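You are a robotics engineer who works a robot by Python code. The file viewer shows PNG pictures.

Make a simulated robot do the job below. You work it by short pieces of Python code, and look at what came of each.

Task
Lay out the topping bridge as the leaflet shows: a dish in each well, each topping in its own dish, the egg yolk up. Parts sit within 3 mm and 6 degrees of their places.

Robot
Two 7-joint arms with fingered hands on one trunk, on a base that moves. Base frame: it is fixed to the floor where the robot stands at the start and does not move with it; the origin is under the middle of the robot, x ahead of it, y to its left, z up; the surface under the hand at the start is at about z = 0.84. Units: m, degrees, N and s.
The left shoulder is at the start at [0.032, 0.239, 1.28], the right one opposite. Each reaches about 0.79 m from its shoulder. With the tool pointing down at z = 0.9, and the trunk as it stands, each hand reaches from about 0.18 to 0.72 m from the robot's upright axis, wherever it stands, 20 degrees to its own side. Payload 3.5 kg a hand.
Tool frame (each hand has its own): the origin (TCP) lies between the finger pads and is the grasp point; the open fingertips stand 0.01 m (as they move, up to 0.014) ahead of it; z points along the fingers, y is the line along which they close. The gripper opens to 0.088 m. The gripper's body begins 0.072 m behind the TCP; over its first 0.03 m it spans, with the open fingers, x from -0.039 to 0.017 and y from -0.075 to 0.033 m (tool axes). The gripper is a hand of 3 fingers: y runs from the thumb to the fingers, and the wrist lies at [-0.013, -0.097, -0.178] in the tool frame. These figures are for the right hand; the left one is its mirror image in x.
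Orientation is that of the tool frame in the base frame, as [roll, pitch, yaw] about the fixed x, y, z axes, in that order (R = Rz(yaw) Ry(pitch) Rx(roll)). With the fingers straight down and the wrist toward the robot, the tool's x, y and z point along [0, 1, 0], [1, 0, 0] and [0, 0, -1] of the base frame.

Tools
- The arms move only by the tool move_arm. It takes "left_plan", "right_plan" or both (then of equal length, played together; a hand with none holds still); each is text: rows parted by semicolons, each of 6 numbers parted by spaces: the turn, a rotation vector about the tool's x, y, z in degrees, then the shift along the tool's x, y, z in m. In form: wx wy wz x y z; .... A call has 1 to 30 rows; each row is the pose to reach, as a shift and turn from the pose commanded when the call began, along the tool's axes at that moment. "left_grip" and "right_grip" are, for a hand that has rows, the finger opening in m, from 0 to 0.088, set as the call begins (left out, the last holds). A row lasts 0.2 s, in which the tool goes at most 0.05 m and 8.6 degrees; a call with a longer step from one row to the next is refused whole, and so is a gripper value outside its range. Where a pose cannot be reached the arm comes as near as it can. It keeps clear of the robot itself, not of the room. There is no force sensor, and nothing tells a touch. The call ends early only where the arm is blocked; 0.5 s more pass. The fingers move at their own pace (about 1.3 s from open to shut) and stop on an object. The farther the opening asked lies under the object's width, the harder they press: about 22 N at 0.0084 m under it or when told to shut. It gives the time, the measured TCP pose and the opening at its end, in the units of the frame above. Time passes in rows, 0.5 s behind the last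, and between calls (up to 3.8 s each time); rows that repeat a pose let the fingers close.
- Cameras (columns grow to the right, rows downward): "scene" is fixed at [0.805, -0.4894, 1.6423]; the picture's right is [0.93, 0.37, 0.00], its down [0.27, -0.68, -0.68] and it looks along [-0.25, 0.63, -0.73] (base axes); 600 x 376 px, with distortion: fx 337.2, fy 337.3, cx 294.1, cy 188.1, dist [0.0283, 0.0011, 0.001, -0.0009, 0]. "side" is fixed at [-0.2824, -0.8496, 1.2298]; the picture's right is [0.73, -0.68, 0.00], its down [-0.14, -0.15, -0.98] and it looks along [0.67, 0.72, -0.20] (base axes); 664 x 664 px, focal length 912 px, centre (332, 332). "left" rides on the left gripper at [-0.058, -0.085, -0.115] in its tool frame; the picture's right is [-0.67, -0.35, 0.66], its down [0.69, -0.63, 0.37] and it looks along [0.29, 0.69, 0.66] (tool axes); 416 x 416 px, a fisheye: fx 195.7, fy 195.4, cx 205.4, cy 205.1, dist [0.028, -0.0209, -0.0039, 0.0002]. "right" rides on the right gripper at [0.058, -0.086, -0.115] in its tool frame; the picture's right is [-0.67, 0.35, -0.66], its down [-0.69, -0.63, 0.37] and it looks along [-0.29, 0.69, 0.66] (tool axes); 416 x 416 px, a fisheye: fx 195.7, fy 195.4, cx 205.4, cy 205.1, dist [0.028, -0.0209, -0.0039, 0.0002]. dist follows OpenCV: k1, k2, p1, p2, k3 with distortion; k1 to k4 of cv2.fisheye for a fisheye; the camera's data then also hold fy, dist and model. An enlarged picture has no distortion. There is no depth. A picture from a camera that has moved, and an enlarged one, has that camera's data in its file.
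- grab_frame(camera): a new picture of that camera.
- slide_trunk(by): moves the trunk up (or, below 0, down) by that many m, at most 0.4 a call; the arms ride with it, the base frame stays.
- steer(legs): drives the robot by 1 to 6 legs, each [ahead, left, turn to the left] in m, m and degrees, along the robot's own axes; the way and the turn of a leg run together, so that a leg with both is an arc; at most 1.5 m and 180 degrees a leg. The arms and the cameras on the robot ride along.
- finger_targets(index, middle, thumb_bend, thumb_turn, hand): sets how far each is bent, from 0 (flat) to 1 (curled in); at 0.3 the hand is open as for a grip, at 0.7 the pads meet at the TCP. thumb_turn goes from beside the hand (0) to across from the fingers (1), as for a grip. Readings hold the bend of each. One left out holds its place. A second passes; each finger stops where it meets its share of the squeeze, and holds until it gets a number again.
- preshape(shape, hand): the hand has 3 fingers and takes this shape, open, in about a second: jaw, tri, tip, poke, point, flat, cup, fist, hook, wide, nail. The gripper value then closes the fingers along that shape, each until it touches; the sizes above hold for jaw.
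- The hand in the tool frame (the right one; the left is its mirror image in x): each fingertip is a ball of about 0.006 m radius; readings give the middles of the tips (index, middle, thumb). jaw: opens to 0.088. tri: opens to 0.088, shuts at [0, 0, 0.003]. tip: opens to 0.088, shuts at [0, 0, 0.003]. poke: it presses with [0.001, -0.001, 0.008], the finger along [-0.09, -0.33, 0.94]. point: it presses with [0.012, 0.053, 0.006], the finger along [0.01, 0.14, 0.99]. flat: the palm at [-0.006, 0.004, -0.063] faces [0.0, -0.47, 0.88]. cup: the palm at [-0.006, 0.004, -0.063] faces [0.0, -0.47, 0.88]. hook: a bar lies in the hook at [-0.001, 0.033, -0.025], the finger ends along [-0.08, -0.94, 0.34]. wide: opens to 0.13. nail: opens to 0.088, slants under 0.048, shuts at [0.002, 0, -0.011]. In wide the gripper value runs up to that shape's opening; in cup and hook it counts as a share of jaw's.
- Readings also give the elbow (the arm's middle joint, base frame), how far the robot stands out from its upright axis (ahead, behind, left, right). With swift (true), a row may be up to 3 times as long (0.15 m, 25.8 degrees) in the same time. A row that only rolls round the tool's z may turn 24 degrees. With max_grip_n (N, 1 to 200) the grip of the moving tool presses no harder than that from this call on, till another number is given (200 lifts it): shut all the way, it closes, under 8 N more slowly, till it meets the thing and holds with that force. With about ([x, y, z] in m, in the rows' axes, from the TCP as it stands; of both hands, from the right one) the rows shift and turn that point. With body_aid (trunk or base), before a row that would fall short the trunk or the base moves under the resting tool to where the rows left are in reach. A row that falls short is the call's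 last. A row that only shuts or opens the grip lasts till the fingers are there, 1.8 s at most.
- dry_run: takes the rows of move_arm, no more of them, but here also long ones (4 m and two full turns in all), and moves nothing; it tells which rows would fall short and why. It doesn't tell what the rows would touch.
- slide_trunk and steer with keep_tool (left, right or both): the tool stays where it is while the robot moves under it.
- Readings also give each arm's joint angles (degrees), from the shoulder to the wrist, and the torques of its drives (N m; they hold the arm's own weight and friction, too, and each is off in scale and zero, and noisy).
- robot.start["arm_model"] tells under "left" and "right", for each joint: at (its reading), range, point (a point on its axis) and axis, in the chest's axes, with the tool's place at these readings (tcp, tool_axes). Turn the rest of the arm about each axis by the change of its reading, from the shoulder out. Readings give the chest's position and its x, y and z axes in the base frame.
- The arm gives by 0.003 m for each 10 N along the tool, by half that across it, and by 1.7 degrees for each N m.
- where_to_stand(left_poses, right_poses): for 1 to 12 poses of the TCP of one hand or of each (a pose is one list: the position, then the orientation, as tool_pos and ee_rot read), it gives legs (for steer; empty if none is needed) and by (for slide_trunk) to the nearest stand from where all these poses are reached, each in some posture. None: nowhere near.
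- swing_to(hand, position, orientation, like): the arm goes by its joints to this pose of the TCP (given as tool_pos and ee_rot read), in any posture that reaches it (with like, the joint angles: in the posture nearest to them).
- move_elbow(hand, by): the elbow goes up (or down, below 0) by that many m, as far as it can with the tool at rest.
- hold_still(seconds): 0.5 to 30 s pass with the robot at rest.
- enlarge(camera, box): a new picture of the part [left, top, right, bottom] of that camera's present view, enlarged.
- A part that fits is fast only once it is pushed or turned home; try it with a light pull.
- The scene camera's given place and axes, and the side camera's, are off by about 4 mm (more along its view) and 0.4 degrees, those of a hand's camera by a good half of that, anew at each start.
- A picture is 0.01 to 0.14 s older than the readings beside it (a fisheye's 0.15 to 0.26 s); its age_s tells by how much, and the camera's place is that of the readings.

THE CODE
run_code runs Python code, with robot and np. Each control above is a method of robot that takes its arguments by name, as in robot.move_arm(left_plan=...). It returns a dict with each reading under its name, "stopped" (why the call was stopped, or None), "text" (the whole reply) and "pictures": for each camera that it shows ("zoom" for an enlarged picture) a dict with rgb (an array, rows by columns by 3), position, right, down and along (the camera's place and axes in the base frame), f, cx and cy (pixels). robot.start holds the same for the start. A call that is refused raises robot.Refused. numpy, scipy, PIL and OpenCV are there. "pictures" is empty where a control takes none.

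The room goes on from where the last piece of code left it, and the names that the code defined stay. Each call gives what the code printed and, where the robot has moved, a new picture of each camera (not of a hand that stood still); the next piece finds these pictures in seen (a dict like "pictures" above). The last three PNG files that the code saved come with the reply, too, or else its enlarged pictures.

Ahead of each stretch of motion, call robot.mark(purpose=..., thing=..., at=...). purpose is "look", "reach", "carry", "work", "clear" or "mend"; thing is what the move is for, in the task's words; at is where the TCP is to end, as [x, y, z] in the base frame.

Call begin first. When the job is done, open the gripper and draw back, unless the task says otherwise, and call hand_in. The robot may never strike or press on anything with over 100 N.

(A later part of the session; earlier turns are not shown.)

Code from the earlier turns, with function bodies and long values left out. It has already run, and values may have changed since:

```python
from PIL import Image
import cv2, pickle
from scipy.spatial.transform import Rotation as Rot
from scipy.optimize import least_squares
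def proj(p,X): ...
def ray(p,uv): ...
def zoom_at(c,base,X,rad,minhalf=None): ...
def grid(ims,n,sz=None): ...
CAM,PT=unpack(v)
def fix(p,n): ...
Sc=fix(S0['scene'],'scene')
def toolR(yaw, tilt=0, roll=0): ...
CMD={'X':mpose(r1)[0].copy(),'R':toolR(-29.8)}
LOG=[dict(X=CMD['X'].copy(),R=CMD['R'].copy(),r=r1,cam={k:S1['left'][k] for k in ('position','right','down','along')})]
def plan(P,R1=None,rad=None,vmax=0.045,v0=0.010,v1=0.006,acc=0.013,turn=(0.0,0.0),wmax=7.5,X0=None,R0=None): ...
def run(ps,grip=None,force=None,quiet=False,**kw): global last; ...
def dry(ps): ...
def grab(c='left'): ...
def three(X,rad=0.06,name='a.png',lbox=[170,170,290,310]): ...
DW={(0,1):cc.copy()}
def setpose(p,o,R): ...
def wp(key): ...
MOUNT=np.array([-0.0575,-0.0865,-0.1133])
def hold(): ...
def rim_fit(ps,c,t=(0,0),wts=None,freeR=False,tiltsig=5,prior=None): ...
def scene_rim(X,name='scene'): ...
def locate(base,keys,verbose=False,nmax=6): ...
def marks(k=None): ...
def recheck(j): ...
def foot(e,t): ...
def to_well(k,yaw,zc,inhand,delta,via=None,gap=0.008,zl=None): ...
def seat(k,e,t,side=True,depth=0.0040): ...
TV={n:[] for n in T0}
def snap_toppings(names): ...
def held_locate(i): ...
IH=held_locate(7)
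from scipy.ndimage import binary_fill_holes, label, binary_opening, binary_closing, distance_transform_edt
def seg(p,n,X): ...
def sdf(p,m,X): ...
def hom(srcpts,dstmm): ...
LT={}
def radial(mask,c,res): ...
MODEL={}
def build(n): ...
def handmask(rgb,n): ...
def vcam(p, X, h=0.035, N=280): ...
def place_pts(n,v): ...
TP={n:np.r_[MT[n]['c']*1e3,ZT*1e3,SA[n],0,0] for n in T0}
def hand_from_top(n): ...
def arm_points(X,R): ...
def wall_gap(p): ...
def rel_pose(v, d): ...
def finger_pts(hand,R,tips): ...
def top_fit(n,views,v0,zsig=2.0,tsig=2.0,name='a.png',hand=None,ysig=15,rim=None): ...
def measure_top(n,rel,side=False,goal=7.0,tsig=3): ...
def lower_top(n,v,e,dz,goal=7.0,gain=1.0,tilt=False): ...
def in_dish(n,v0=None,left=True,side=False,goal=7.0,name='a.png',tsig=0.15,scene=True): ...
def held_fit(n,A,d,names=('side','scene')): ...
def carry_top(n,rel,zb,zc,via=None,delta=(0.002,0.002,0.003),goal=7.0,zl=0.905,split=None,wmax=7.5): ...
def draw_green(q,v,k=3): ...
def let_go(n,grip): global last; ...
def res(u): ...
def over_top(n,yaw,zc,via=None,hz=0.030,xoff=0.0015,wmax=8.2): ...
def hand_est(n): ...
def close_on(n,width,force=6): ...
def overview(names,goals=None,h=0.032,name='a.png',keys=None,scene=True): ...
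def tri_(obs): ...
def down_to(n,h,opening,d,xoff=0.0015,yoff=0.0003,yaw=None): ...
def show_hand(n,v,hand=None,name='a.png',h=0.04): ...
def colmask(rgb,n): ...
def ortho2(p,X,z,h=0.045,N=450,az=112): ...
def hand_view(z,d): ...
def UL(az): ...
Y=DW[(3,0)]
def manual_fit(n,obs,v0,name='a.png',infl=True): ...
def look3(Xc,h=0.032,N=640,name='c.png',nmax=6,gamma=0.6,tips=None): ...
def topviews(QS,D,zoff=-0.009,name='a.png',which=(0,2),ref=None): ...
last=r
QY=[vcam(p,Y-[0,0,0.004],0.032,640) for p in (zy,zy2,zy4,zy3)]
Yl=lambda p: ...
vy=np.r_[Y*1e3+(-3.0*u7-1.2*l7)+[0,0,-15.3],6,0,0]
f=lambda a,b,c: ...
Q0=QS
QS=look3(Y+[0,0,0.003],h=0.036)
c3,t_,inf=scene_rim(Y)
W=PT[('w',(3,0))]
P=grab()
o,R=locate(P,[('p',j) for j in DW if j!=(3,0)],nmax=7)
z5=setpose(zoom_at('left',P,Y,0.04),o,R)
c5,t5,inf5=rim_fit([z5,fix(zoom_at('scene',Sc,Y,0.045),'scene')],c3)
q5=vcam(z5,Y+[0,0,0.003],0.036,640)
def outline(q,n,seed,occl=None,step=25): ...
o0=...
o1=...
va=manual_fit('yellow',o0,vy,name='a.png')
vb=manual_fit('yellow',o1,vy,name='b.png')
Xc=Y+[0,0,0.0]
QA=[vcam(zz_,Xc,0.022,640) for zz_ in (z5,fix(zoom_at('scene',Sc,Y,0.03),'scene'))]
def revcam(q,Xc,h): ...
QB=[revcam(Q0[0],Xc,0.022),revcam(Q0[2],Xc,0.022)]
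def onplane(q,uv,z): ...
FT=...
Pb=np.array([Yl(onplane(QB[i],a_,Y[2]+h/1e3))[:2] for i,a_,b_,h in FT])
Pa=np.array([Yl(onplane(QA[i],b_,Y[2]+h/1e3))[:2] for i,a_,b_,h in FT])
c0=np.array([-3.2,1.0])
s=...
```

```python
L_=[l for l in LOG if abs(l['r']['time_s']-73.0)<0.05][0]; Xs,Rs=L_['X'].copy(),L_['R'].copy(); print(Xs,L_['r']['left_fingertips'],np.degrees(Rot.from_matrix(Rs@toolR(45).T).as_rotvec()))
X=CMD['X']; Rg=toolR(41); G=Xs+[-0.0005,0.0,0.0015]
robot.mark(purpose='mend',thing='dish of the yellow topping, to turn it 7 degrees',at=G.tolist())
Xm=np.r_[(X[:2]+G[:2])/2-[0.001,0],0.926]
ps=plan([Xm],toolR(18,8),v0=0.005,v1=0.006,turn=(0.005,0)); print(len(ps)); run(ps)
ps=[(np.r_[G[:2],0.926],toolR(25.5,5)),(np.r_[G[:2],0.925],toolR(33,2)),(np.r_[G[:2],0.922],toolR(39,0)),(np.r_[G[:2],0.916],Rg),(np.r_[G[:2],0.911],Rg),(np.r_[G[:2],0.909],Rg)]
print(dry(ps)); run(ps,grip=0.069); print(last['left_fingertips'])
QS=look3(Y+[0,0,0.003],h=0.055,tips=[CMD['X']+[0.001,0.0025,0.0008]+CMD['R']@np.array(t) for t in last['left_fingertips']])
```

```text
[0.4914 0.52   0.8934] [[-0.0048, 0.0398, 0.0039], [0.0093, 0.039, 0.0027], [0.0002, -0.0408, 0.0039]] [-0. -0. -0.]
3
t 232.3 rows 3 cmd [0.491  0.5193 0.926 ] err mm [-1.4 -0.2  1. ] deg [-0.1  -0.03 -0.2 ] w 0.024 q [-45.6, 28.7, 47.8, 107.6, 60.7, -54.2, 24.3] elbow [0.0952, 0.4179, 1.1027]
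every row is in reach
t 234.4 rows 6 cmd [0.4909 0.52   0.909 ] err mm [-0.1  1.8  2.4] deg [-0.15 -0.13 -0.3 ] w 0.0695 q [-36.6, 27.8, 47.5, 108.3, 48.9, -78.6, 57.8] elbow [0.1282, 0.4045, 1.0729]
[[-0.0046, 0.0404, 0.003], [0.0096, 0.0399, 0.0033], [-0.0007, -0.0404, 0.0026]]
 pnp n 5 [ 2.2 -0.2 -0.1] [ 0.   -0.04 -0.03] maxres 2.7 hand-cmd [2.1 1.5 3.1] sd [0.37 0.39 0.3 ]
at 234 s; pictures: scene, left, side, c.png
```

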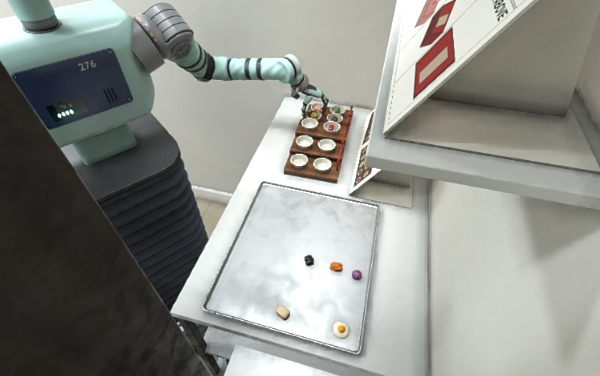

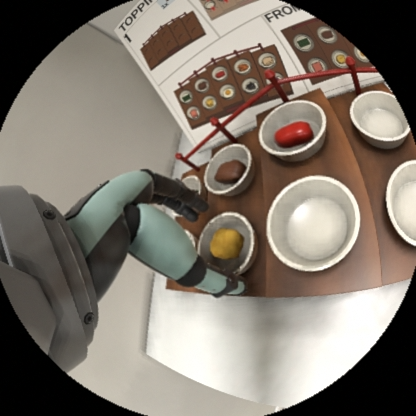

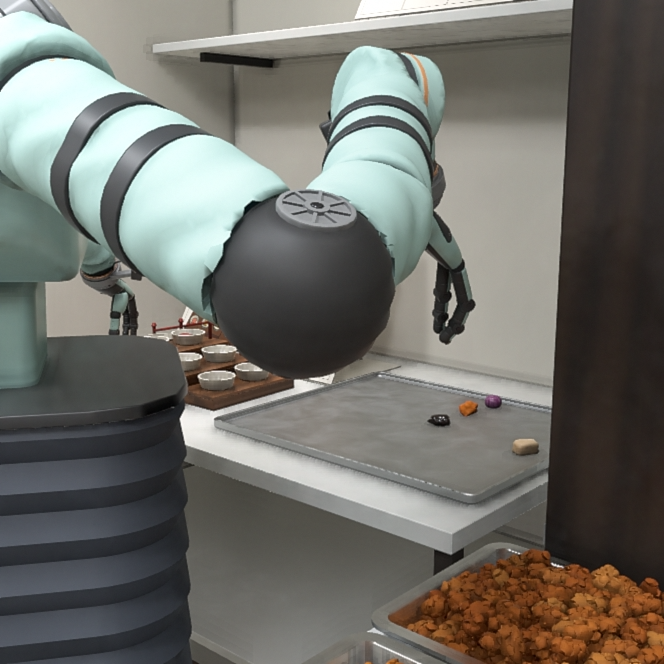

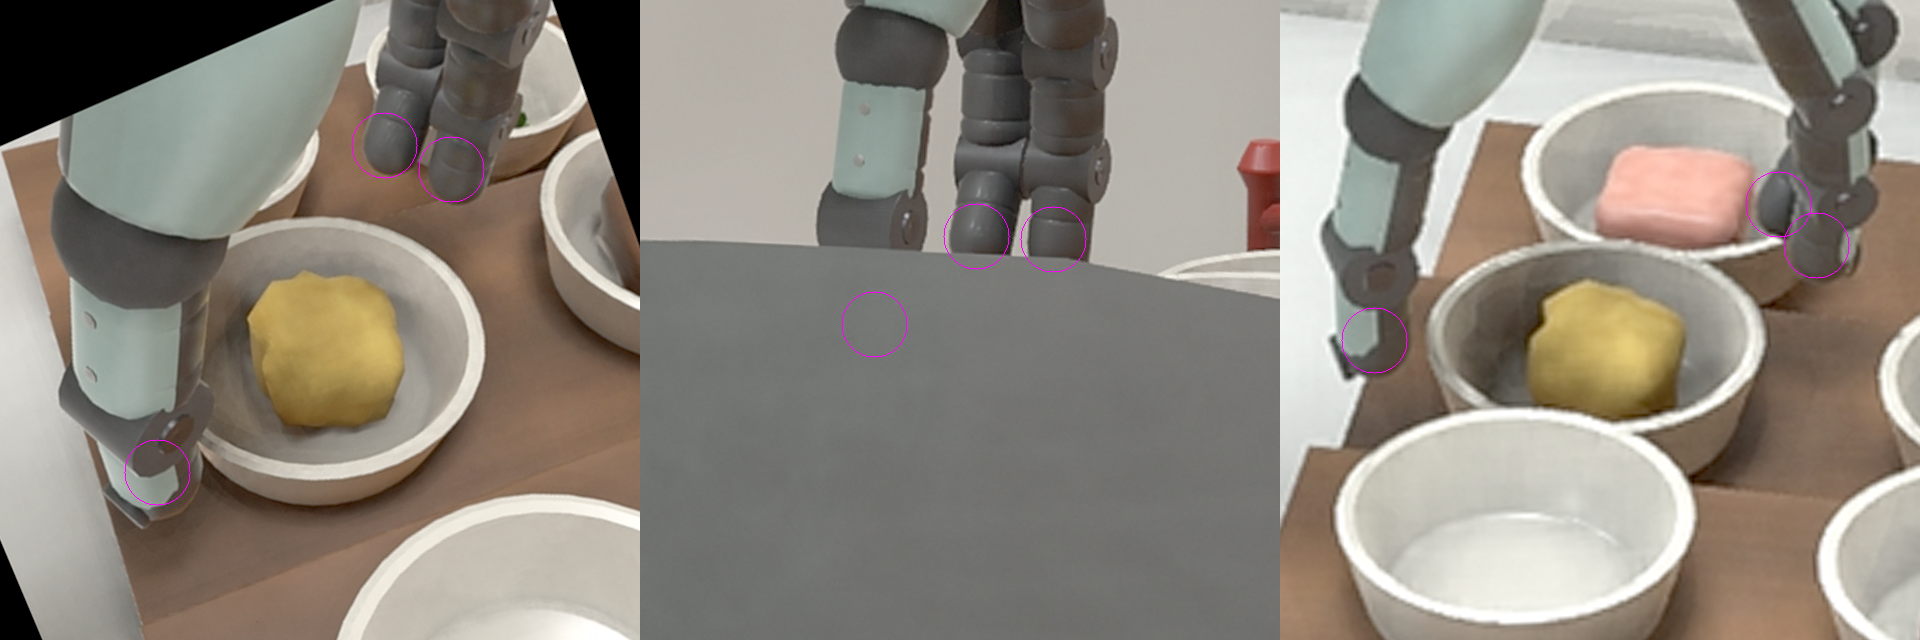

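```python
P=grab(); o,R=locate(P,[('p',j) for j in DW if j!=(3,0)],nmax=7); z6=setpose(zoom_at('left',P,Y,0.035),o,R); hand=o-CMD['R']@MOUNT
q6=vcam(z6,Y,0.024,700); Image.fromarray(np.hstack([np.clip(255*(q6['rgb']/255.)**0.8,0,255).astype(np.uint8),cv2.resize(LT['yellow'],(700,700),interpolation=cv2.INTER_CUBIC)])).save('a.png')
c6,t6,inf6=rim_fit([z6,fix(zoom_at('scene',Sc,Y,0.045),'scene')],c5); print('rim',Yl(c6),t6,'hand',Yl(hand)); print(IH if not callable(IH) else '')
```

```text
pnp n 4 [ 2.  -0.3 -0.1] [ 0.06 -0.03  0.05] maxres 1.2 hand-cmd [2.  1.4 3.1] sd [0.4  0.4  0.33]
rim [-1.  -0.1 -0.4] [0.17   0.1105] hand [-0.7 -0.9 15.3]
[ 0.001   0.0013 -0.0004]
at 234 s; pictures: a.png
```

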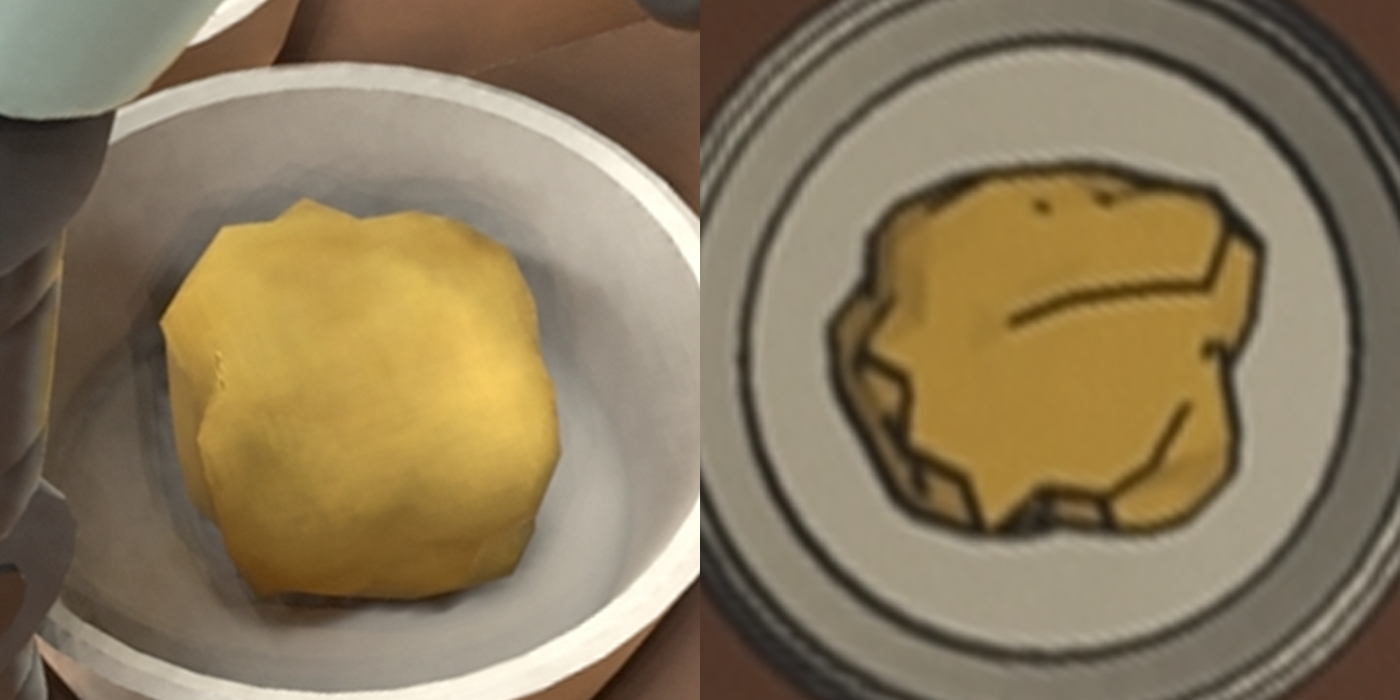

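```python
Lf_=np.array([(-12.3,4.1),(-6.5,9.9),(0.3,12.9)])
def corners(q,uvs,hs=(0.1,3.3,0.4)):
    Pm=np.array([Yl(onplane(q,uv,Y[2]+h/1e3))[:2] for uv,h in zip(uvs,hs)])
    s=least_squares(lambda x:((Lf_@np.array([[np.cos(x[2]),np.sin(x[2])],[-np.sin(x[2]),np.cos(x[2])]])+x[:2])-Pm).ravel(),[0,0,0]); print('centre',s.x[:2].round(1),'turn',np.degrees(s.x[2]).round(1),s.fun.round(1))
corners(q6,[(160,322),(222,226),(306,197)]); corners(QY[2],[(153,269),(203,207),(268,192)]); corners(QY[1],[(166,245),(230,193),(300,197)])
Rg=CMD['R']; off=Rg@IH; print(off)
G=np.r_[(c6+0.3*(W-c6))[:2]-off[:2]-[0.002,0.0014],0.8942]; print(G,Xs)
tq=np.array(last['left_joint torques']); run(plan([G],v0=0.004,v1=0.002,acc=0.004)); print((np.array(last['left_joint torques'])-tq).round(1),last['left_fingertips'])
QS=look3(Y+[0,0,0.003],h=0.055)
```

```text
centre [0.2 1.1] turn -8.1 [-0.2 -0.4  0.2  0.6 -0.  -0.3]
centre [-3.8  0.9] turn -1.0 [-0.2 -0.4  0.1  0.6  0.  -0.2]
centre [-3.9  0.6] turn -0.5 [-0.  -0.3 -0.1  0.5  0.1 -0.2]
[0.0003 0.0016 0.0004]
[0.4903 0.5196 0.8942] [0.4914 0.52   0.8934]
t 235.2 rows 3 cmd [0.4903 0.5196 0.8942] err mm [-0.6  2.   2.2] deg [-0.22 -0.06 -0.2 ] w 0.0695 q [-36.0, 26.7, 46.4, 106.6, 46.7, -75.9, 56.4] elbow [0.1283, 0.401, 1.0666]
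[ 0.4 -0.2 -0.6  0.  -0.  -0.  -0. ] [[-0.0046, 0.0404, 0.003], [0.0096, 0.0399, 0.0033], [-0.0007, -0.0404, 0.0026]]
 pnp n 5 [4.1 0.7 2.5] [-0.   -0.01  0.03] maxres 5.1 hand-cmd [1.1 2.1 5.6] sd [0.35 0.37 0.28]
at 235 s; pictures: scene, left, side, c.png
```

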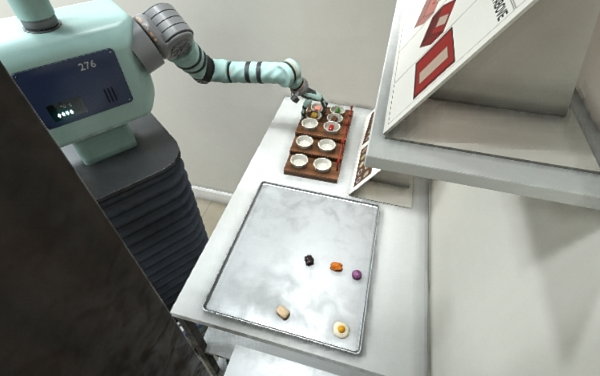

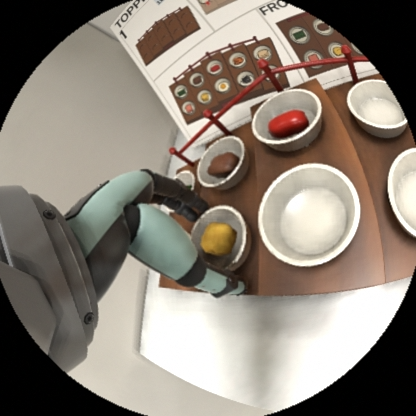

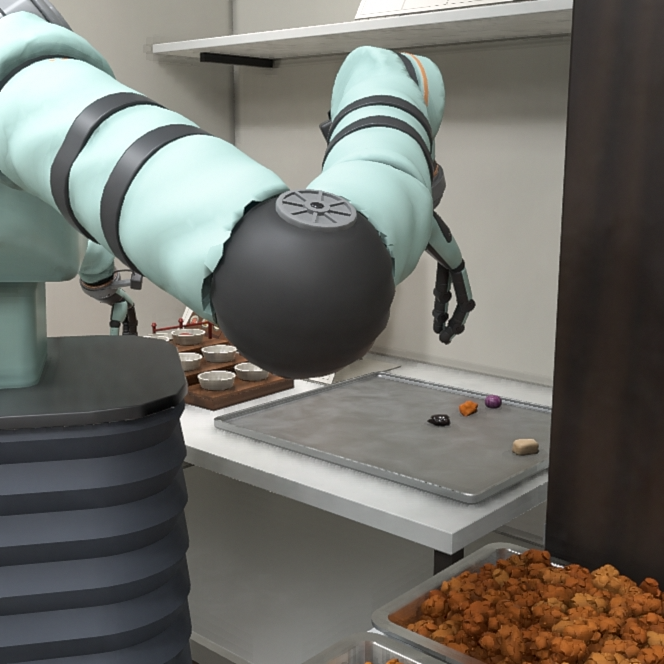

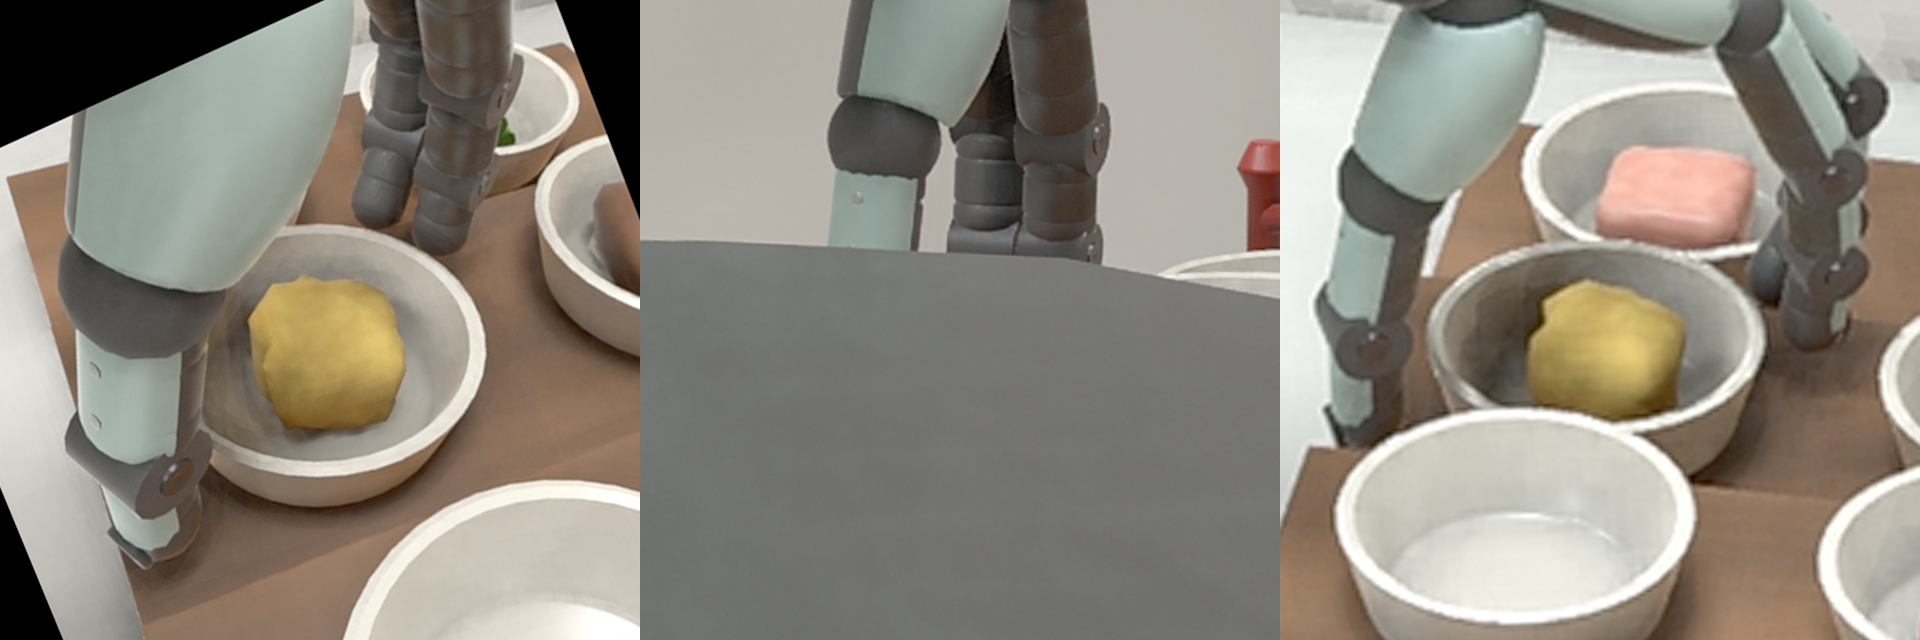

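```python
run(hold()*2,grip=0.045,force=4); print(last['left_fingertips'])
QS=look3(Y+[0,0,0.003],h=0.045)
c7,t7,inf7=rim_fit([QS[0],fix(zoom_at('scene',Sc,Y,0.045),'scene')],c6); print('rim',Yl(c7),t7)
```

```text
t 236.5 rows 2 cmd [0.4903 0.5196 0.8942] err mm [-0.4  2.2  2.3] deg [-0.15 -0.13 -0.3 ] w 0.0502 q [-36.0, 26.7, 46.4, 106.6, 46.7, -75.9, 56.4] elbow [0.1283, 0.401, 1.0666]
[[-0.0053, 0.0303, 0.0028], [0.0103, 0.0292, 0.0041], [0.0, -0.0322, 0.0033]]
 pnp n 5 [3.8 0.5 0.1] [ 0.04 -0.02 -0.  ] maxres 3.6 hand-cmd [0.9 2.  3.1] sd [0.34 0.37 0.28]
rim [-1.  -0.3 -0. ] [ 0.196  -0.3217]
at 237 s; pictures: scene, left, side, c.png
```

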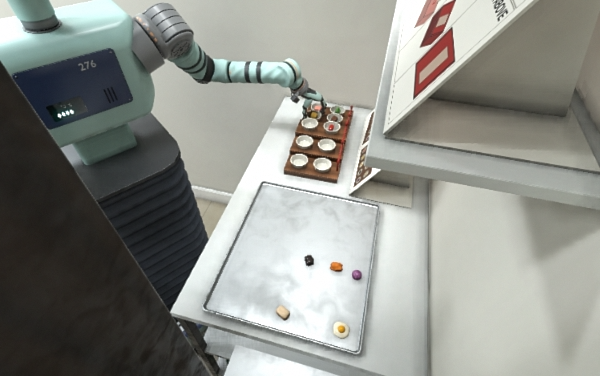

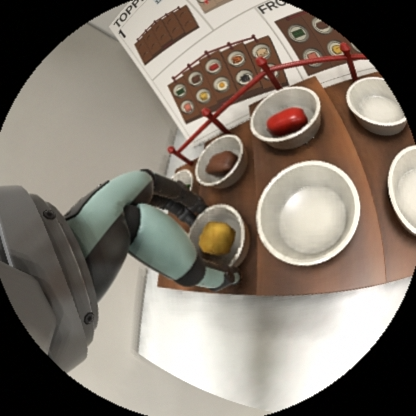

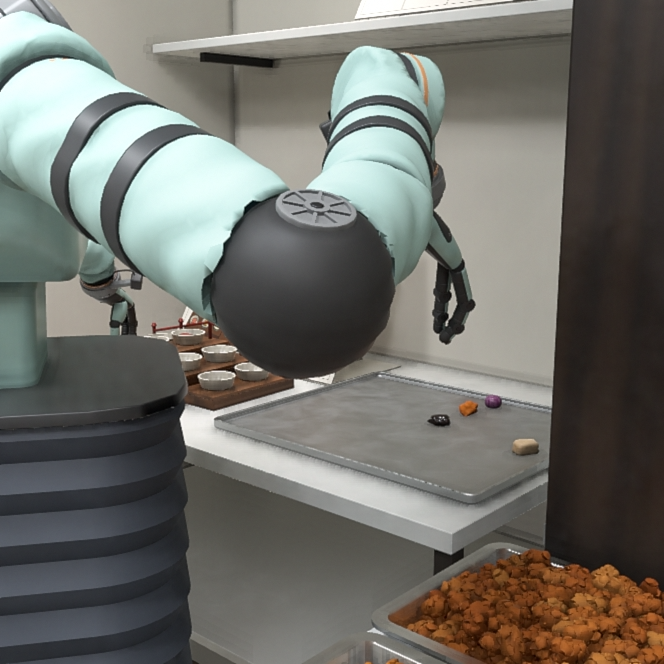

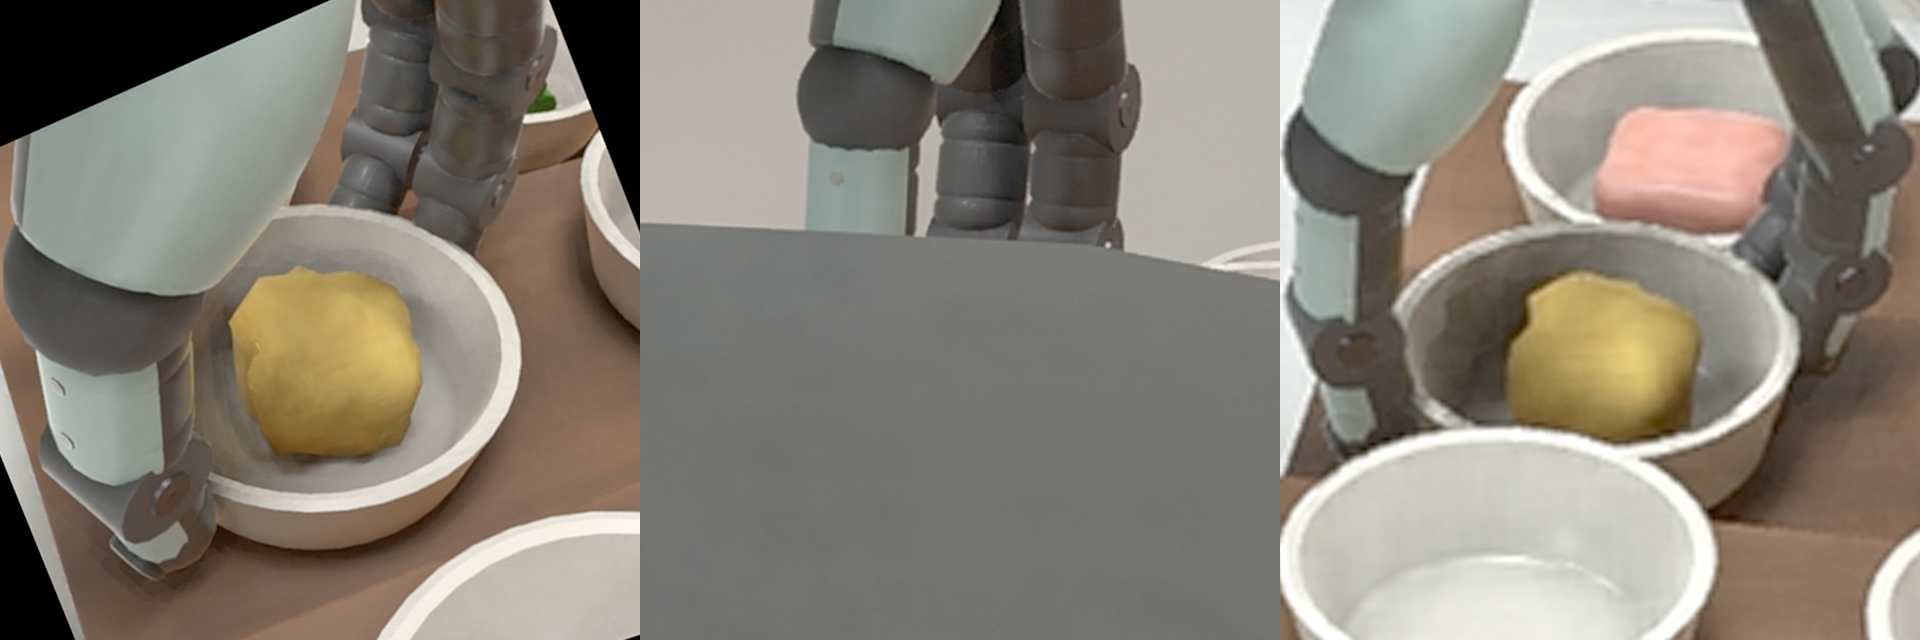

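```python
c_=np.r_[c7[:2]-[0.0009,0.002],CMD['X'][2]]; ps=[]
for f in (0.25,0.7,1.0):
    Rf=Rot.from_euler('z',8*f,degrees=True).as_matrix(); ps.append((c_+np.array([0.0002,0.0005,0])*f+Rf@(CMD['X']-c_),Rf@CMD['R']))
run(ps)
robot.mark(purpose='clear',thing='dish of the yellow topping',at=(CMD['X']+[0,0,0.04]).tolist())
run(hold()*2,grip=0.064); print(last['left_fingertips'])
P=grab(); o,R=locate(P,[('p',j) for j in DW if j!=(3,0)],nmax=7); z6=setpose(zoom_at('left',P,Y,0.035),o,R)
q6=vcam(z6,Y,0.024,700); Image.fromarray(np.clip(255*(q6['rgb']/255.)**0.8,0,255).astype(np.uint8)).save('a.png')
c6,t6,inf6=rim_fit([z6,fix(zoom_at('scene',Sc,Y,0.045),'scene')],c7); print('rim',Yl(c6),t6,'well',Yl(W))
```

```text
t 237.5 rows 3 cmd [0.4906 0.5199 0.8942] err mm [-0.9  1.2  2.1] deg [ 0.21  0.09 -0.1 ] w 0.0498 q [-32.8, 25.0, 47.1, 107.3, 42.3, -82.8, 65.4] elbow [0.1373, 0.3927, 1.0539]
t 238.9 rows 2 cmd [0.4906 0.5199 0.8942] err mm [-0.8  1.2  2.2] deg [ 0.21  0.08 -0.2 ] w 0.0655 q [-32.8, 25.0, 47.1, 107.3, 42.3, -82.7, 65.3] elbow [0.1373, 0.3927, 1.0539]
[[-0.0051, 0.0378, 0.0047], [0.0104, 0.0372, 0.0042], [0.0003, -0.0372, 0.003]]
 pnp n 4 [ 2.1 -2.1 -0.1] [-0.05 -0.17 -0.01] maxres 2.1 hand-cmd [1.1 2.1 2.3] sd [0.37 0.45 0.29]
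rim [-0.8  0.  -0.1] [-0.1173  0.3177] well [ -0.3   0.9 -19.7]
at 239 s; pictures: scene, left, side, a.png
```

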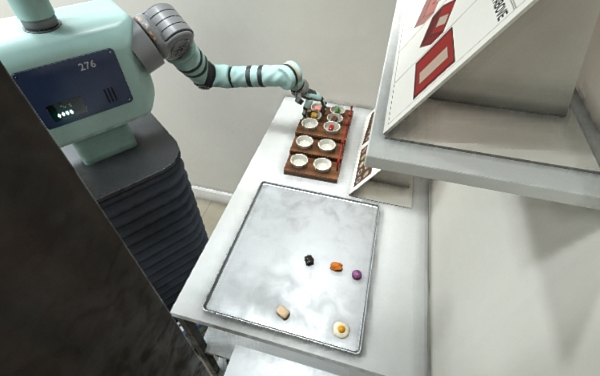

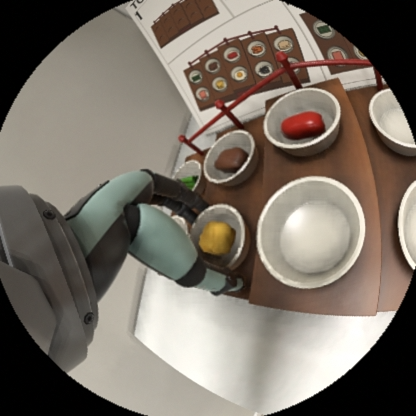

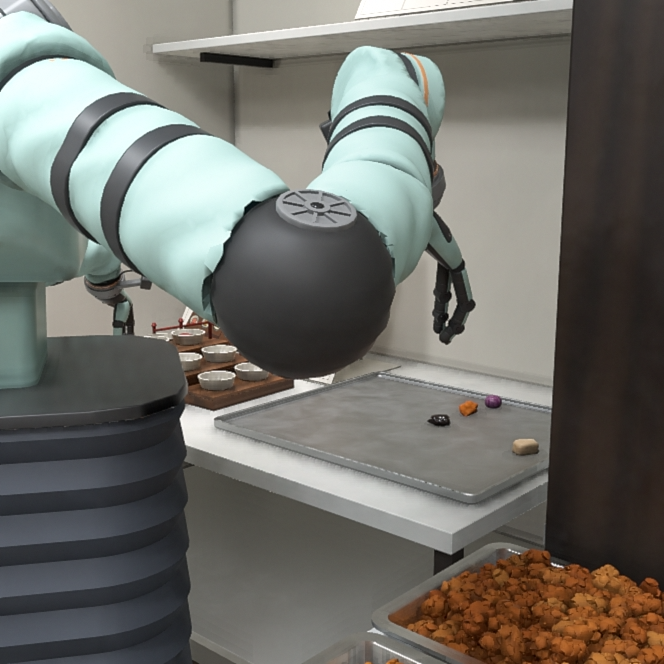

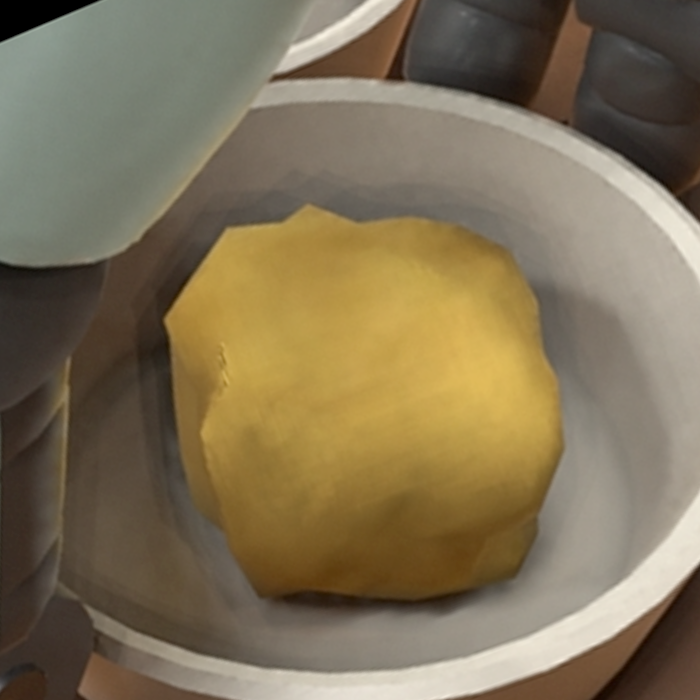

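```python
corners(q6,[(164,320),(227,227),(308,204)]); DW[(3,0)]=np.r_[c6[:2],Y[2]]
def views_of(n,name,h=0.028,extra=True,N=384):
    X=np.r_[TP[n][:2]/1e3,0.85]; ims=[]
    for p in list(TV[n]):
        q=vcam(p,X,h,N); o=q['position']-X
        im=np.clip(255*(q['rgb']/255.)**0.7,0,255).astype(np.uint8).copy()
        cv2.polylines(im,[cv2.convexHull(proj(q,place_pts(n,TP[n])).round().astype(np.int32))],True,(0,255,255),1)
        cv2.putText(im,f"az {np.degrees(np.arctan2(o[1],o[0])):.0f} el {np.degrees(np.arctan2(o[2],np.hypot(o[0],o[1]))):.0f} d {np.linalg.norm(o):.2f}",(5,20),0,0.6,(0,0,255),1)
        ims.append(im)
    ims.append(cv2.resize(LT[n],(N,N)))
    Image.fromarray(grid(ims,4)).save(name); print(n,TP[n],(MODEL[n].min(0)*1e3).round(1),(MODEL[n].max(0)*1e3).round(1))
views_of('black','a.png'); views_of('orange','b.png'); views_of('tan','c.png')
```

```text
centre [0.4 1.3] turn -0.9 [-0.1 -0.4  0.   0.6  0.1 -0.2]
black [674.4377 -37.0443 843.1     37.       0.       0.    ] [-12.  -14.9   0. ] [13.5 17.6 13.2]
orange [747.6158 -29.341  843.1    -77.       0.       0.    ] [-12.  -16.7   0. ] [12.6 16.5 16.8]
tan [ 663.6344 -190.9484  843.1    -107.        0.        0.    ] [-11.6 -18.    0. ] [11.6 17.3 15.2]
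at 239 s; pictures: a.png, b.png, c.png
```

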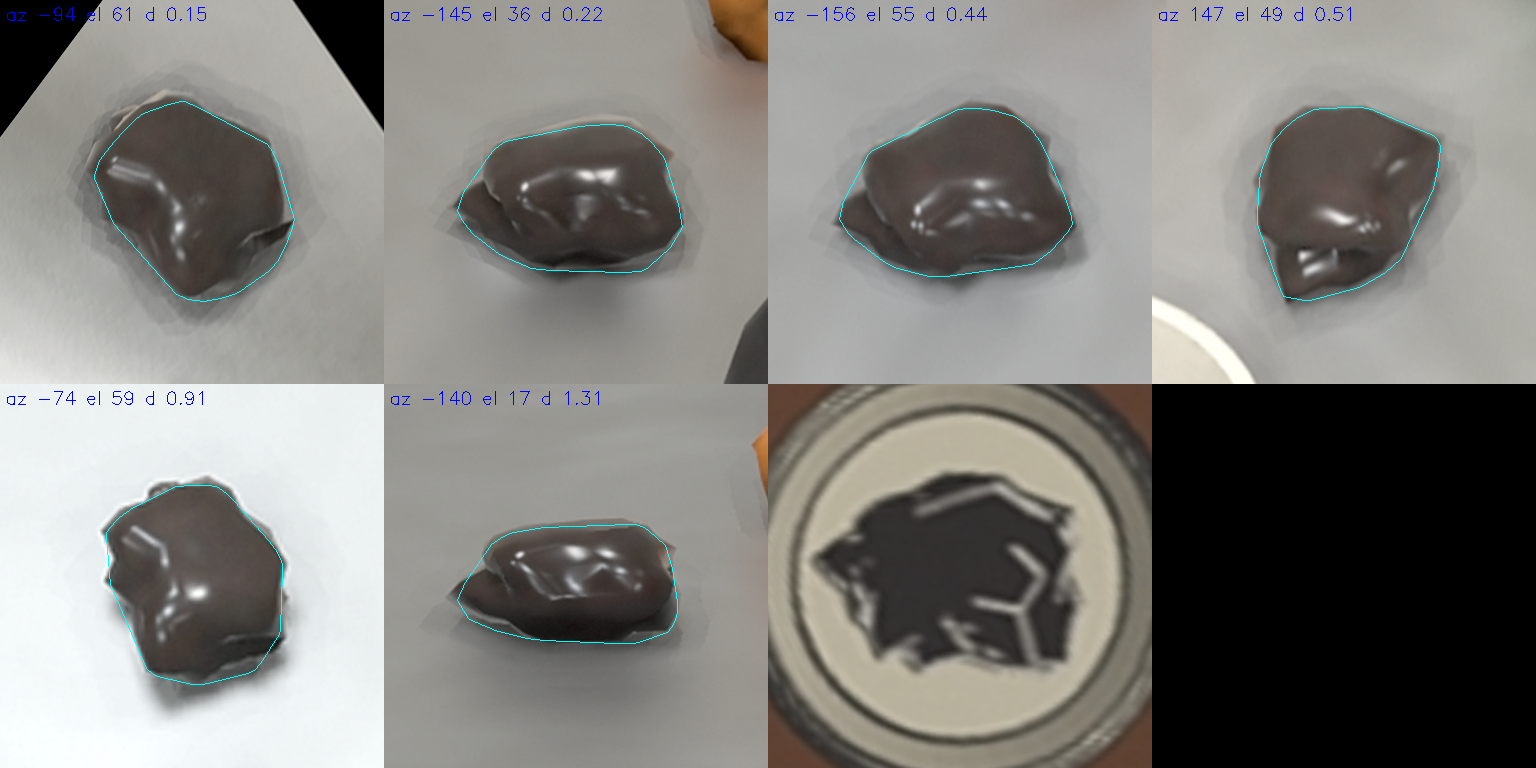

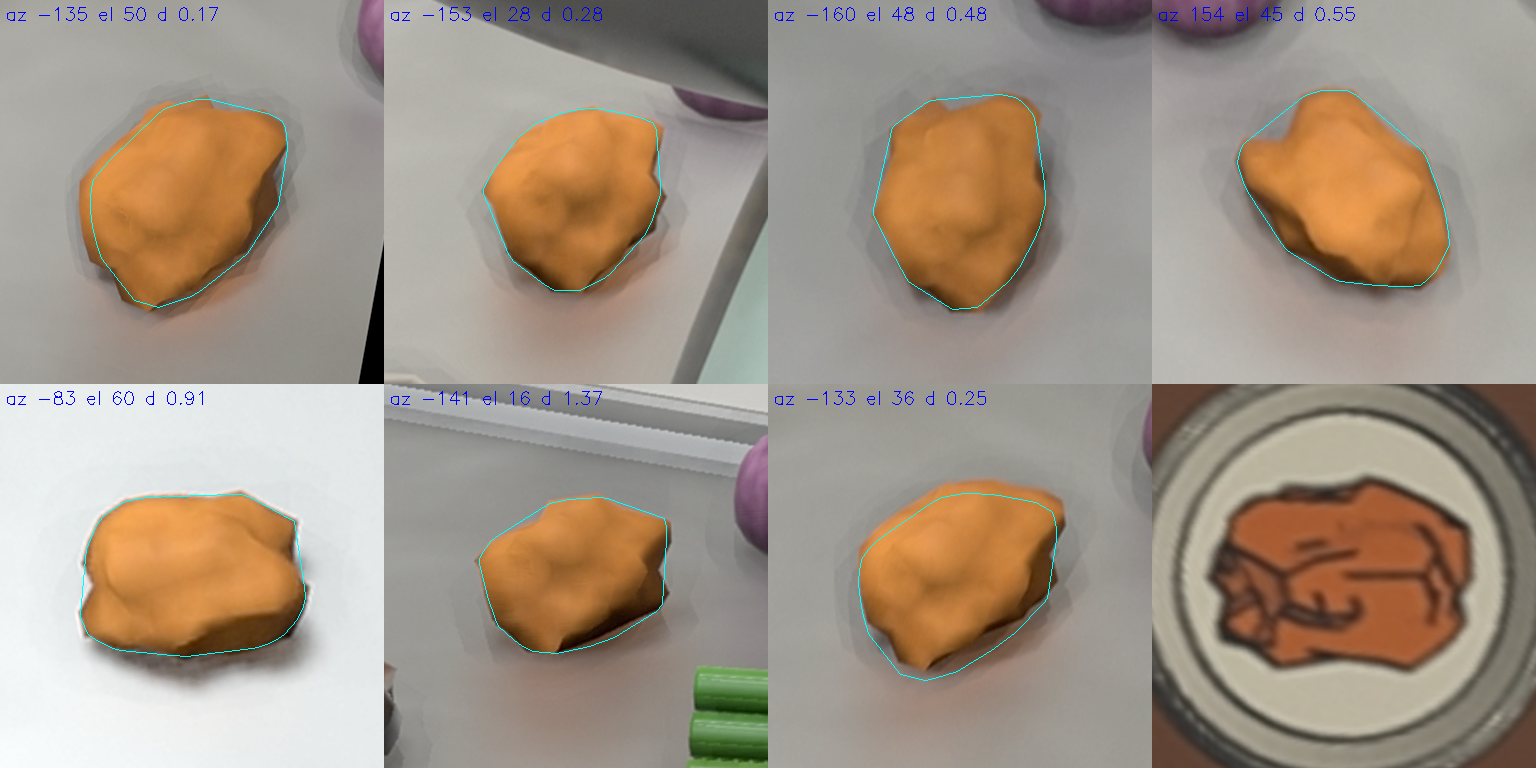

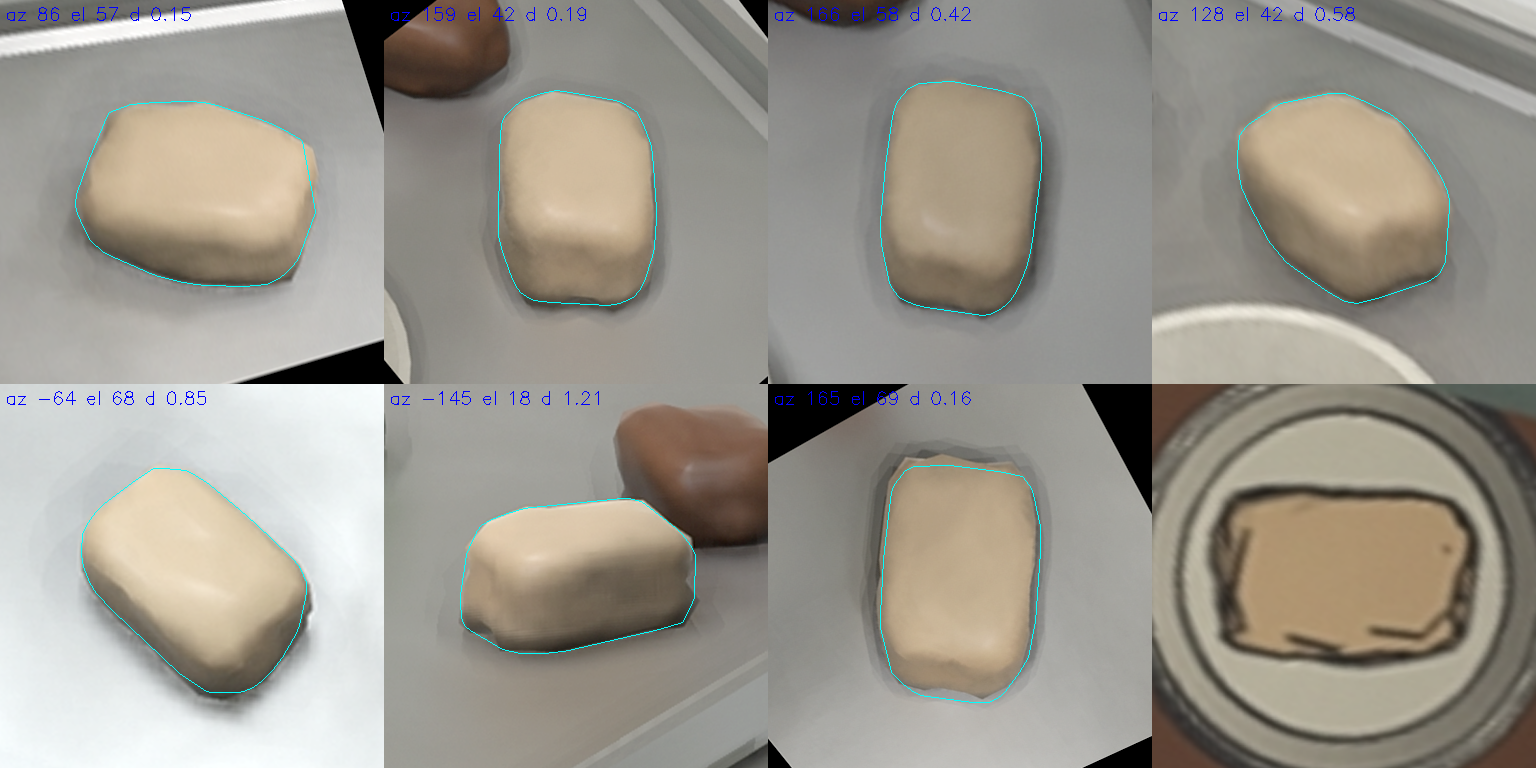

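```python
n='black'
over_top(n,37,0.950,via=[(0.515,0.40,0.955),(0.575,0.18,0.935)],xoff=0.0015)
d=hand_est(n)
```

```text
18 every row is in reach
t 243.4 rows 18 cmd [ 0.6747 -0.0387  0.8831] err mm [-0.8  3.6  0.8] deg [ 0.26 -0.18  0.3 ] w 0.0656 q [32.6, 7.3, -7.5, 73.8, 14.5, -116.3, 115.2] elbow [0.3805, 0.1107, 1.0326]
 fit black [672.5 -35.7 843.1  36.6   0.    0. ] n [48] med mm 0.25
 hand-cmd [1.4 1.1 1. ] yaw seen 36.6
 use [0.7 1.6 2. ]
at 243 s; pictures: scene, left, side, c.png
```

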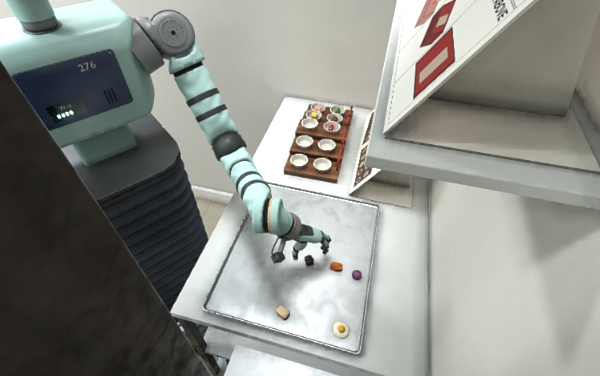

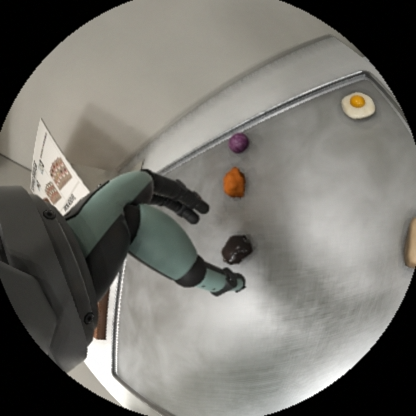

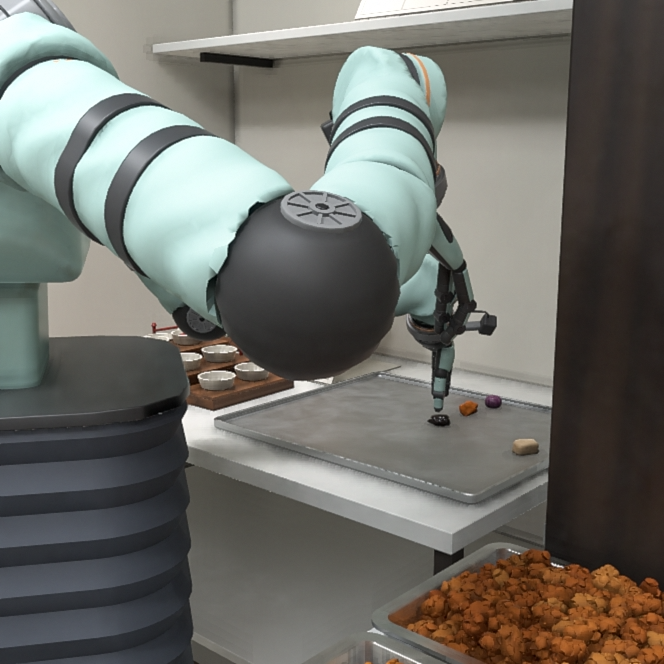

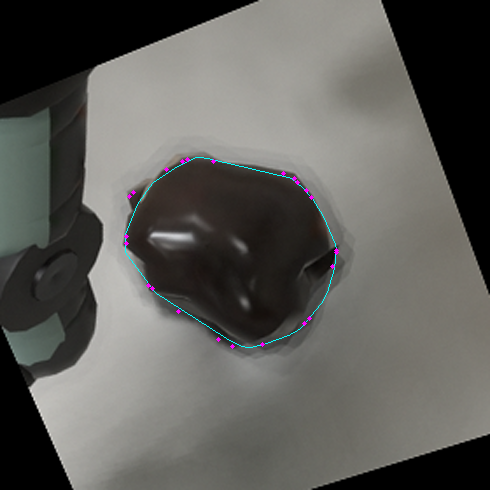

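```python
down_to(n,0.0082,0.038,d,xoff=0.0025,yoff=0.0003)
A0=three(np.r_[TP[n][:2]/1e3,0.858],0.035,lbox=[175,185,265,275],name='c.png')
A=close_on(n,0.015,force=5)
```

```text
t 244.6 rows 4 cmd [ 0.675  -0.0409  0.8533] err mm [-1.2  1.7  1.7] deg [ 0.34 -0.12  0.3 ] w 0.0375 q [32.7, 7.8, -9.8, 68.1, 12.6, -110.0, 116.1] elbow [0.3831, 0.1124, 1.0312]
 dtorque [-0.1  0.1  0.4 -0.3  0.1 -0.   0. ] [[-0.0057, 0.0255, 0.0037], [0.0101, 0.0251, 0.0035], [0.0004, -0.0263, 0.0028]]
t 245.5 rows 2 cmd [ 0.675  -0.0409  0.8533] err mm [-1.2  1.8  1.8] deg [ 0.26 -0.18  0.3 ] w 0.0219 q [32.7, 7.8, -9.8, 68.1, 12.6, -110.1, 116.1] elbow [0.3831, 0.1124, 1.0312]
 tips [[-0.0051, 0.0174, 0.0028], [0.0093, 0.0183, 0.0035], [0.0, -0.0162, 0.002]] [0.6, 0.6, 0.61, 1.0]
at 246 s; pictures: scene, left, side, c.png, b.png
```

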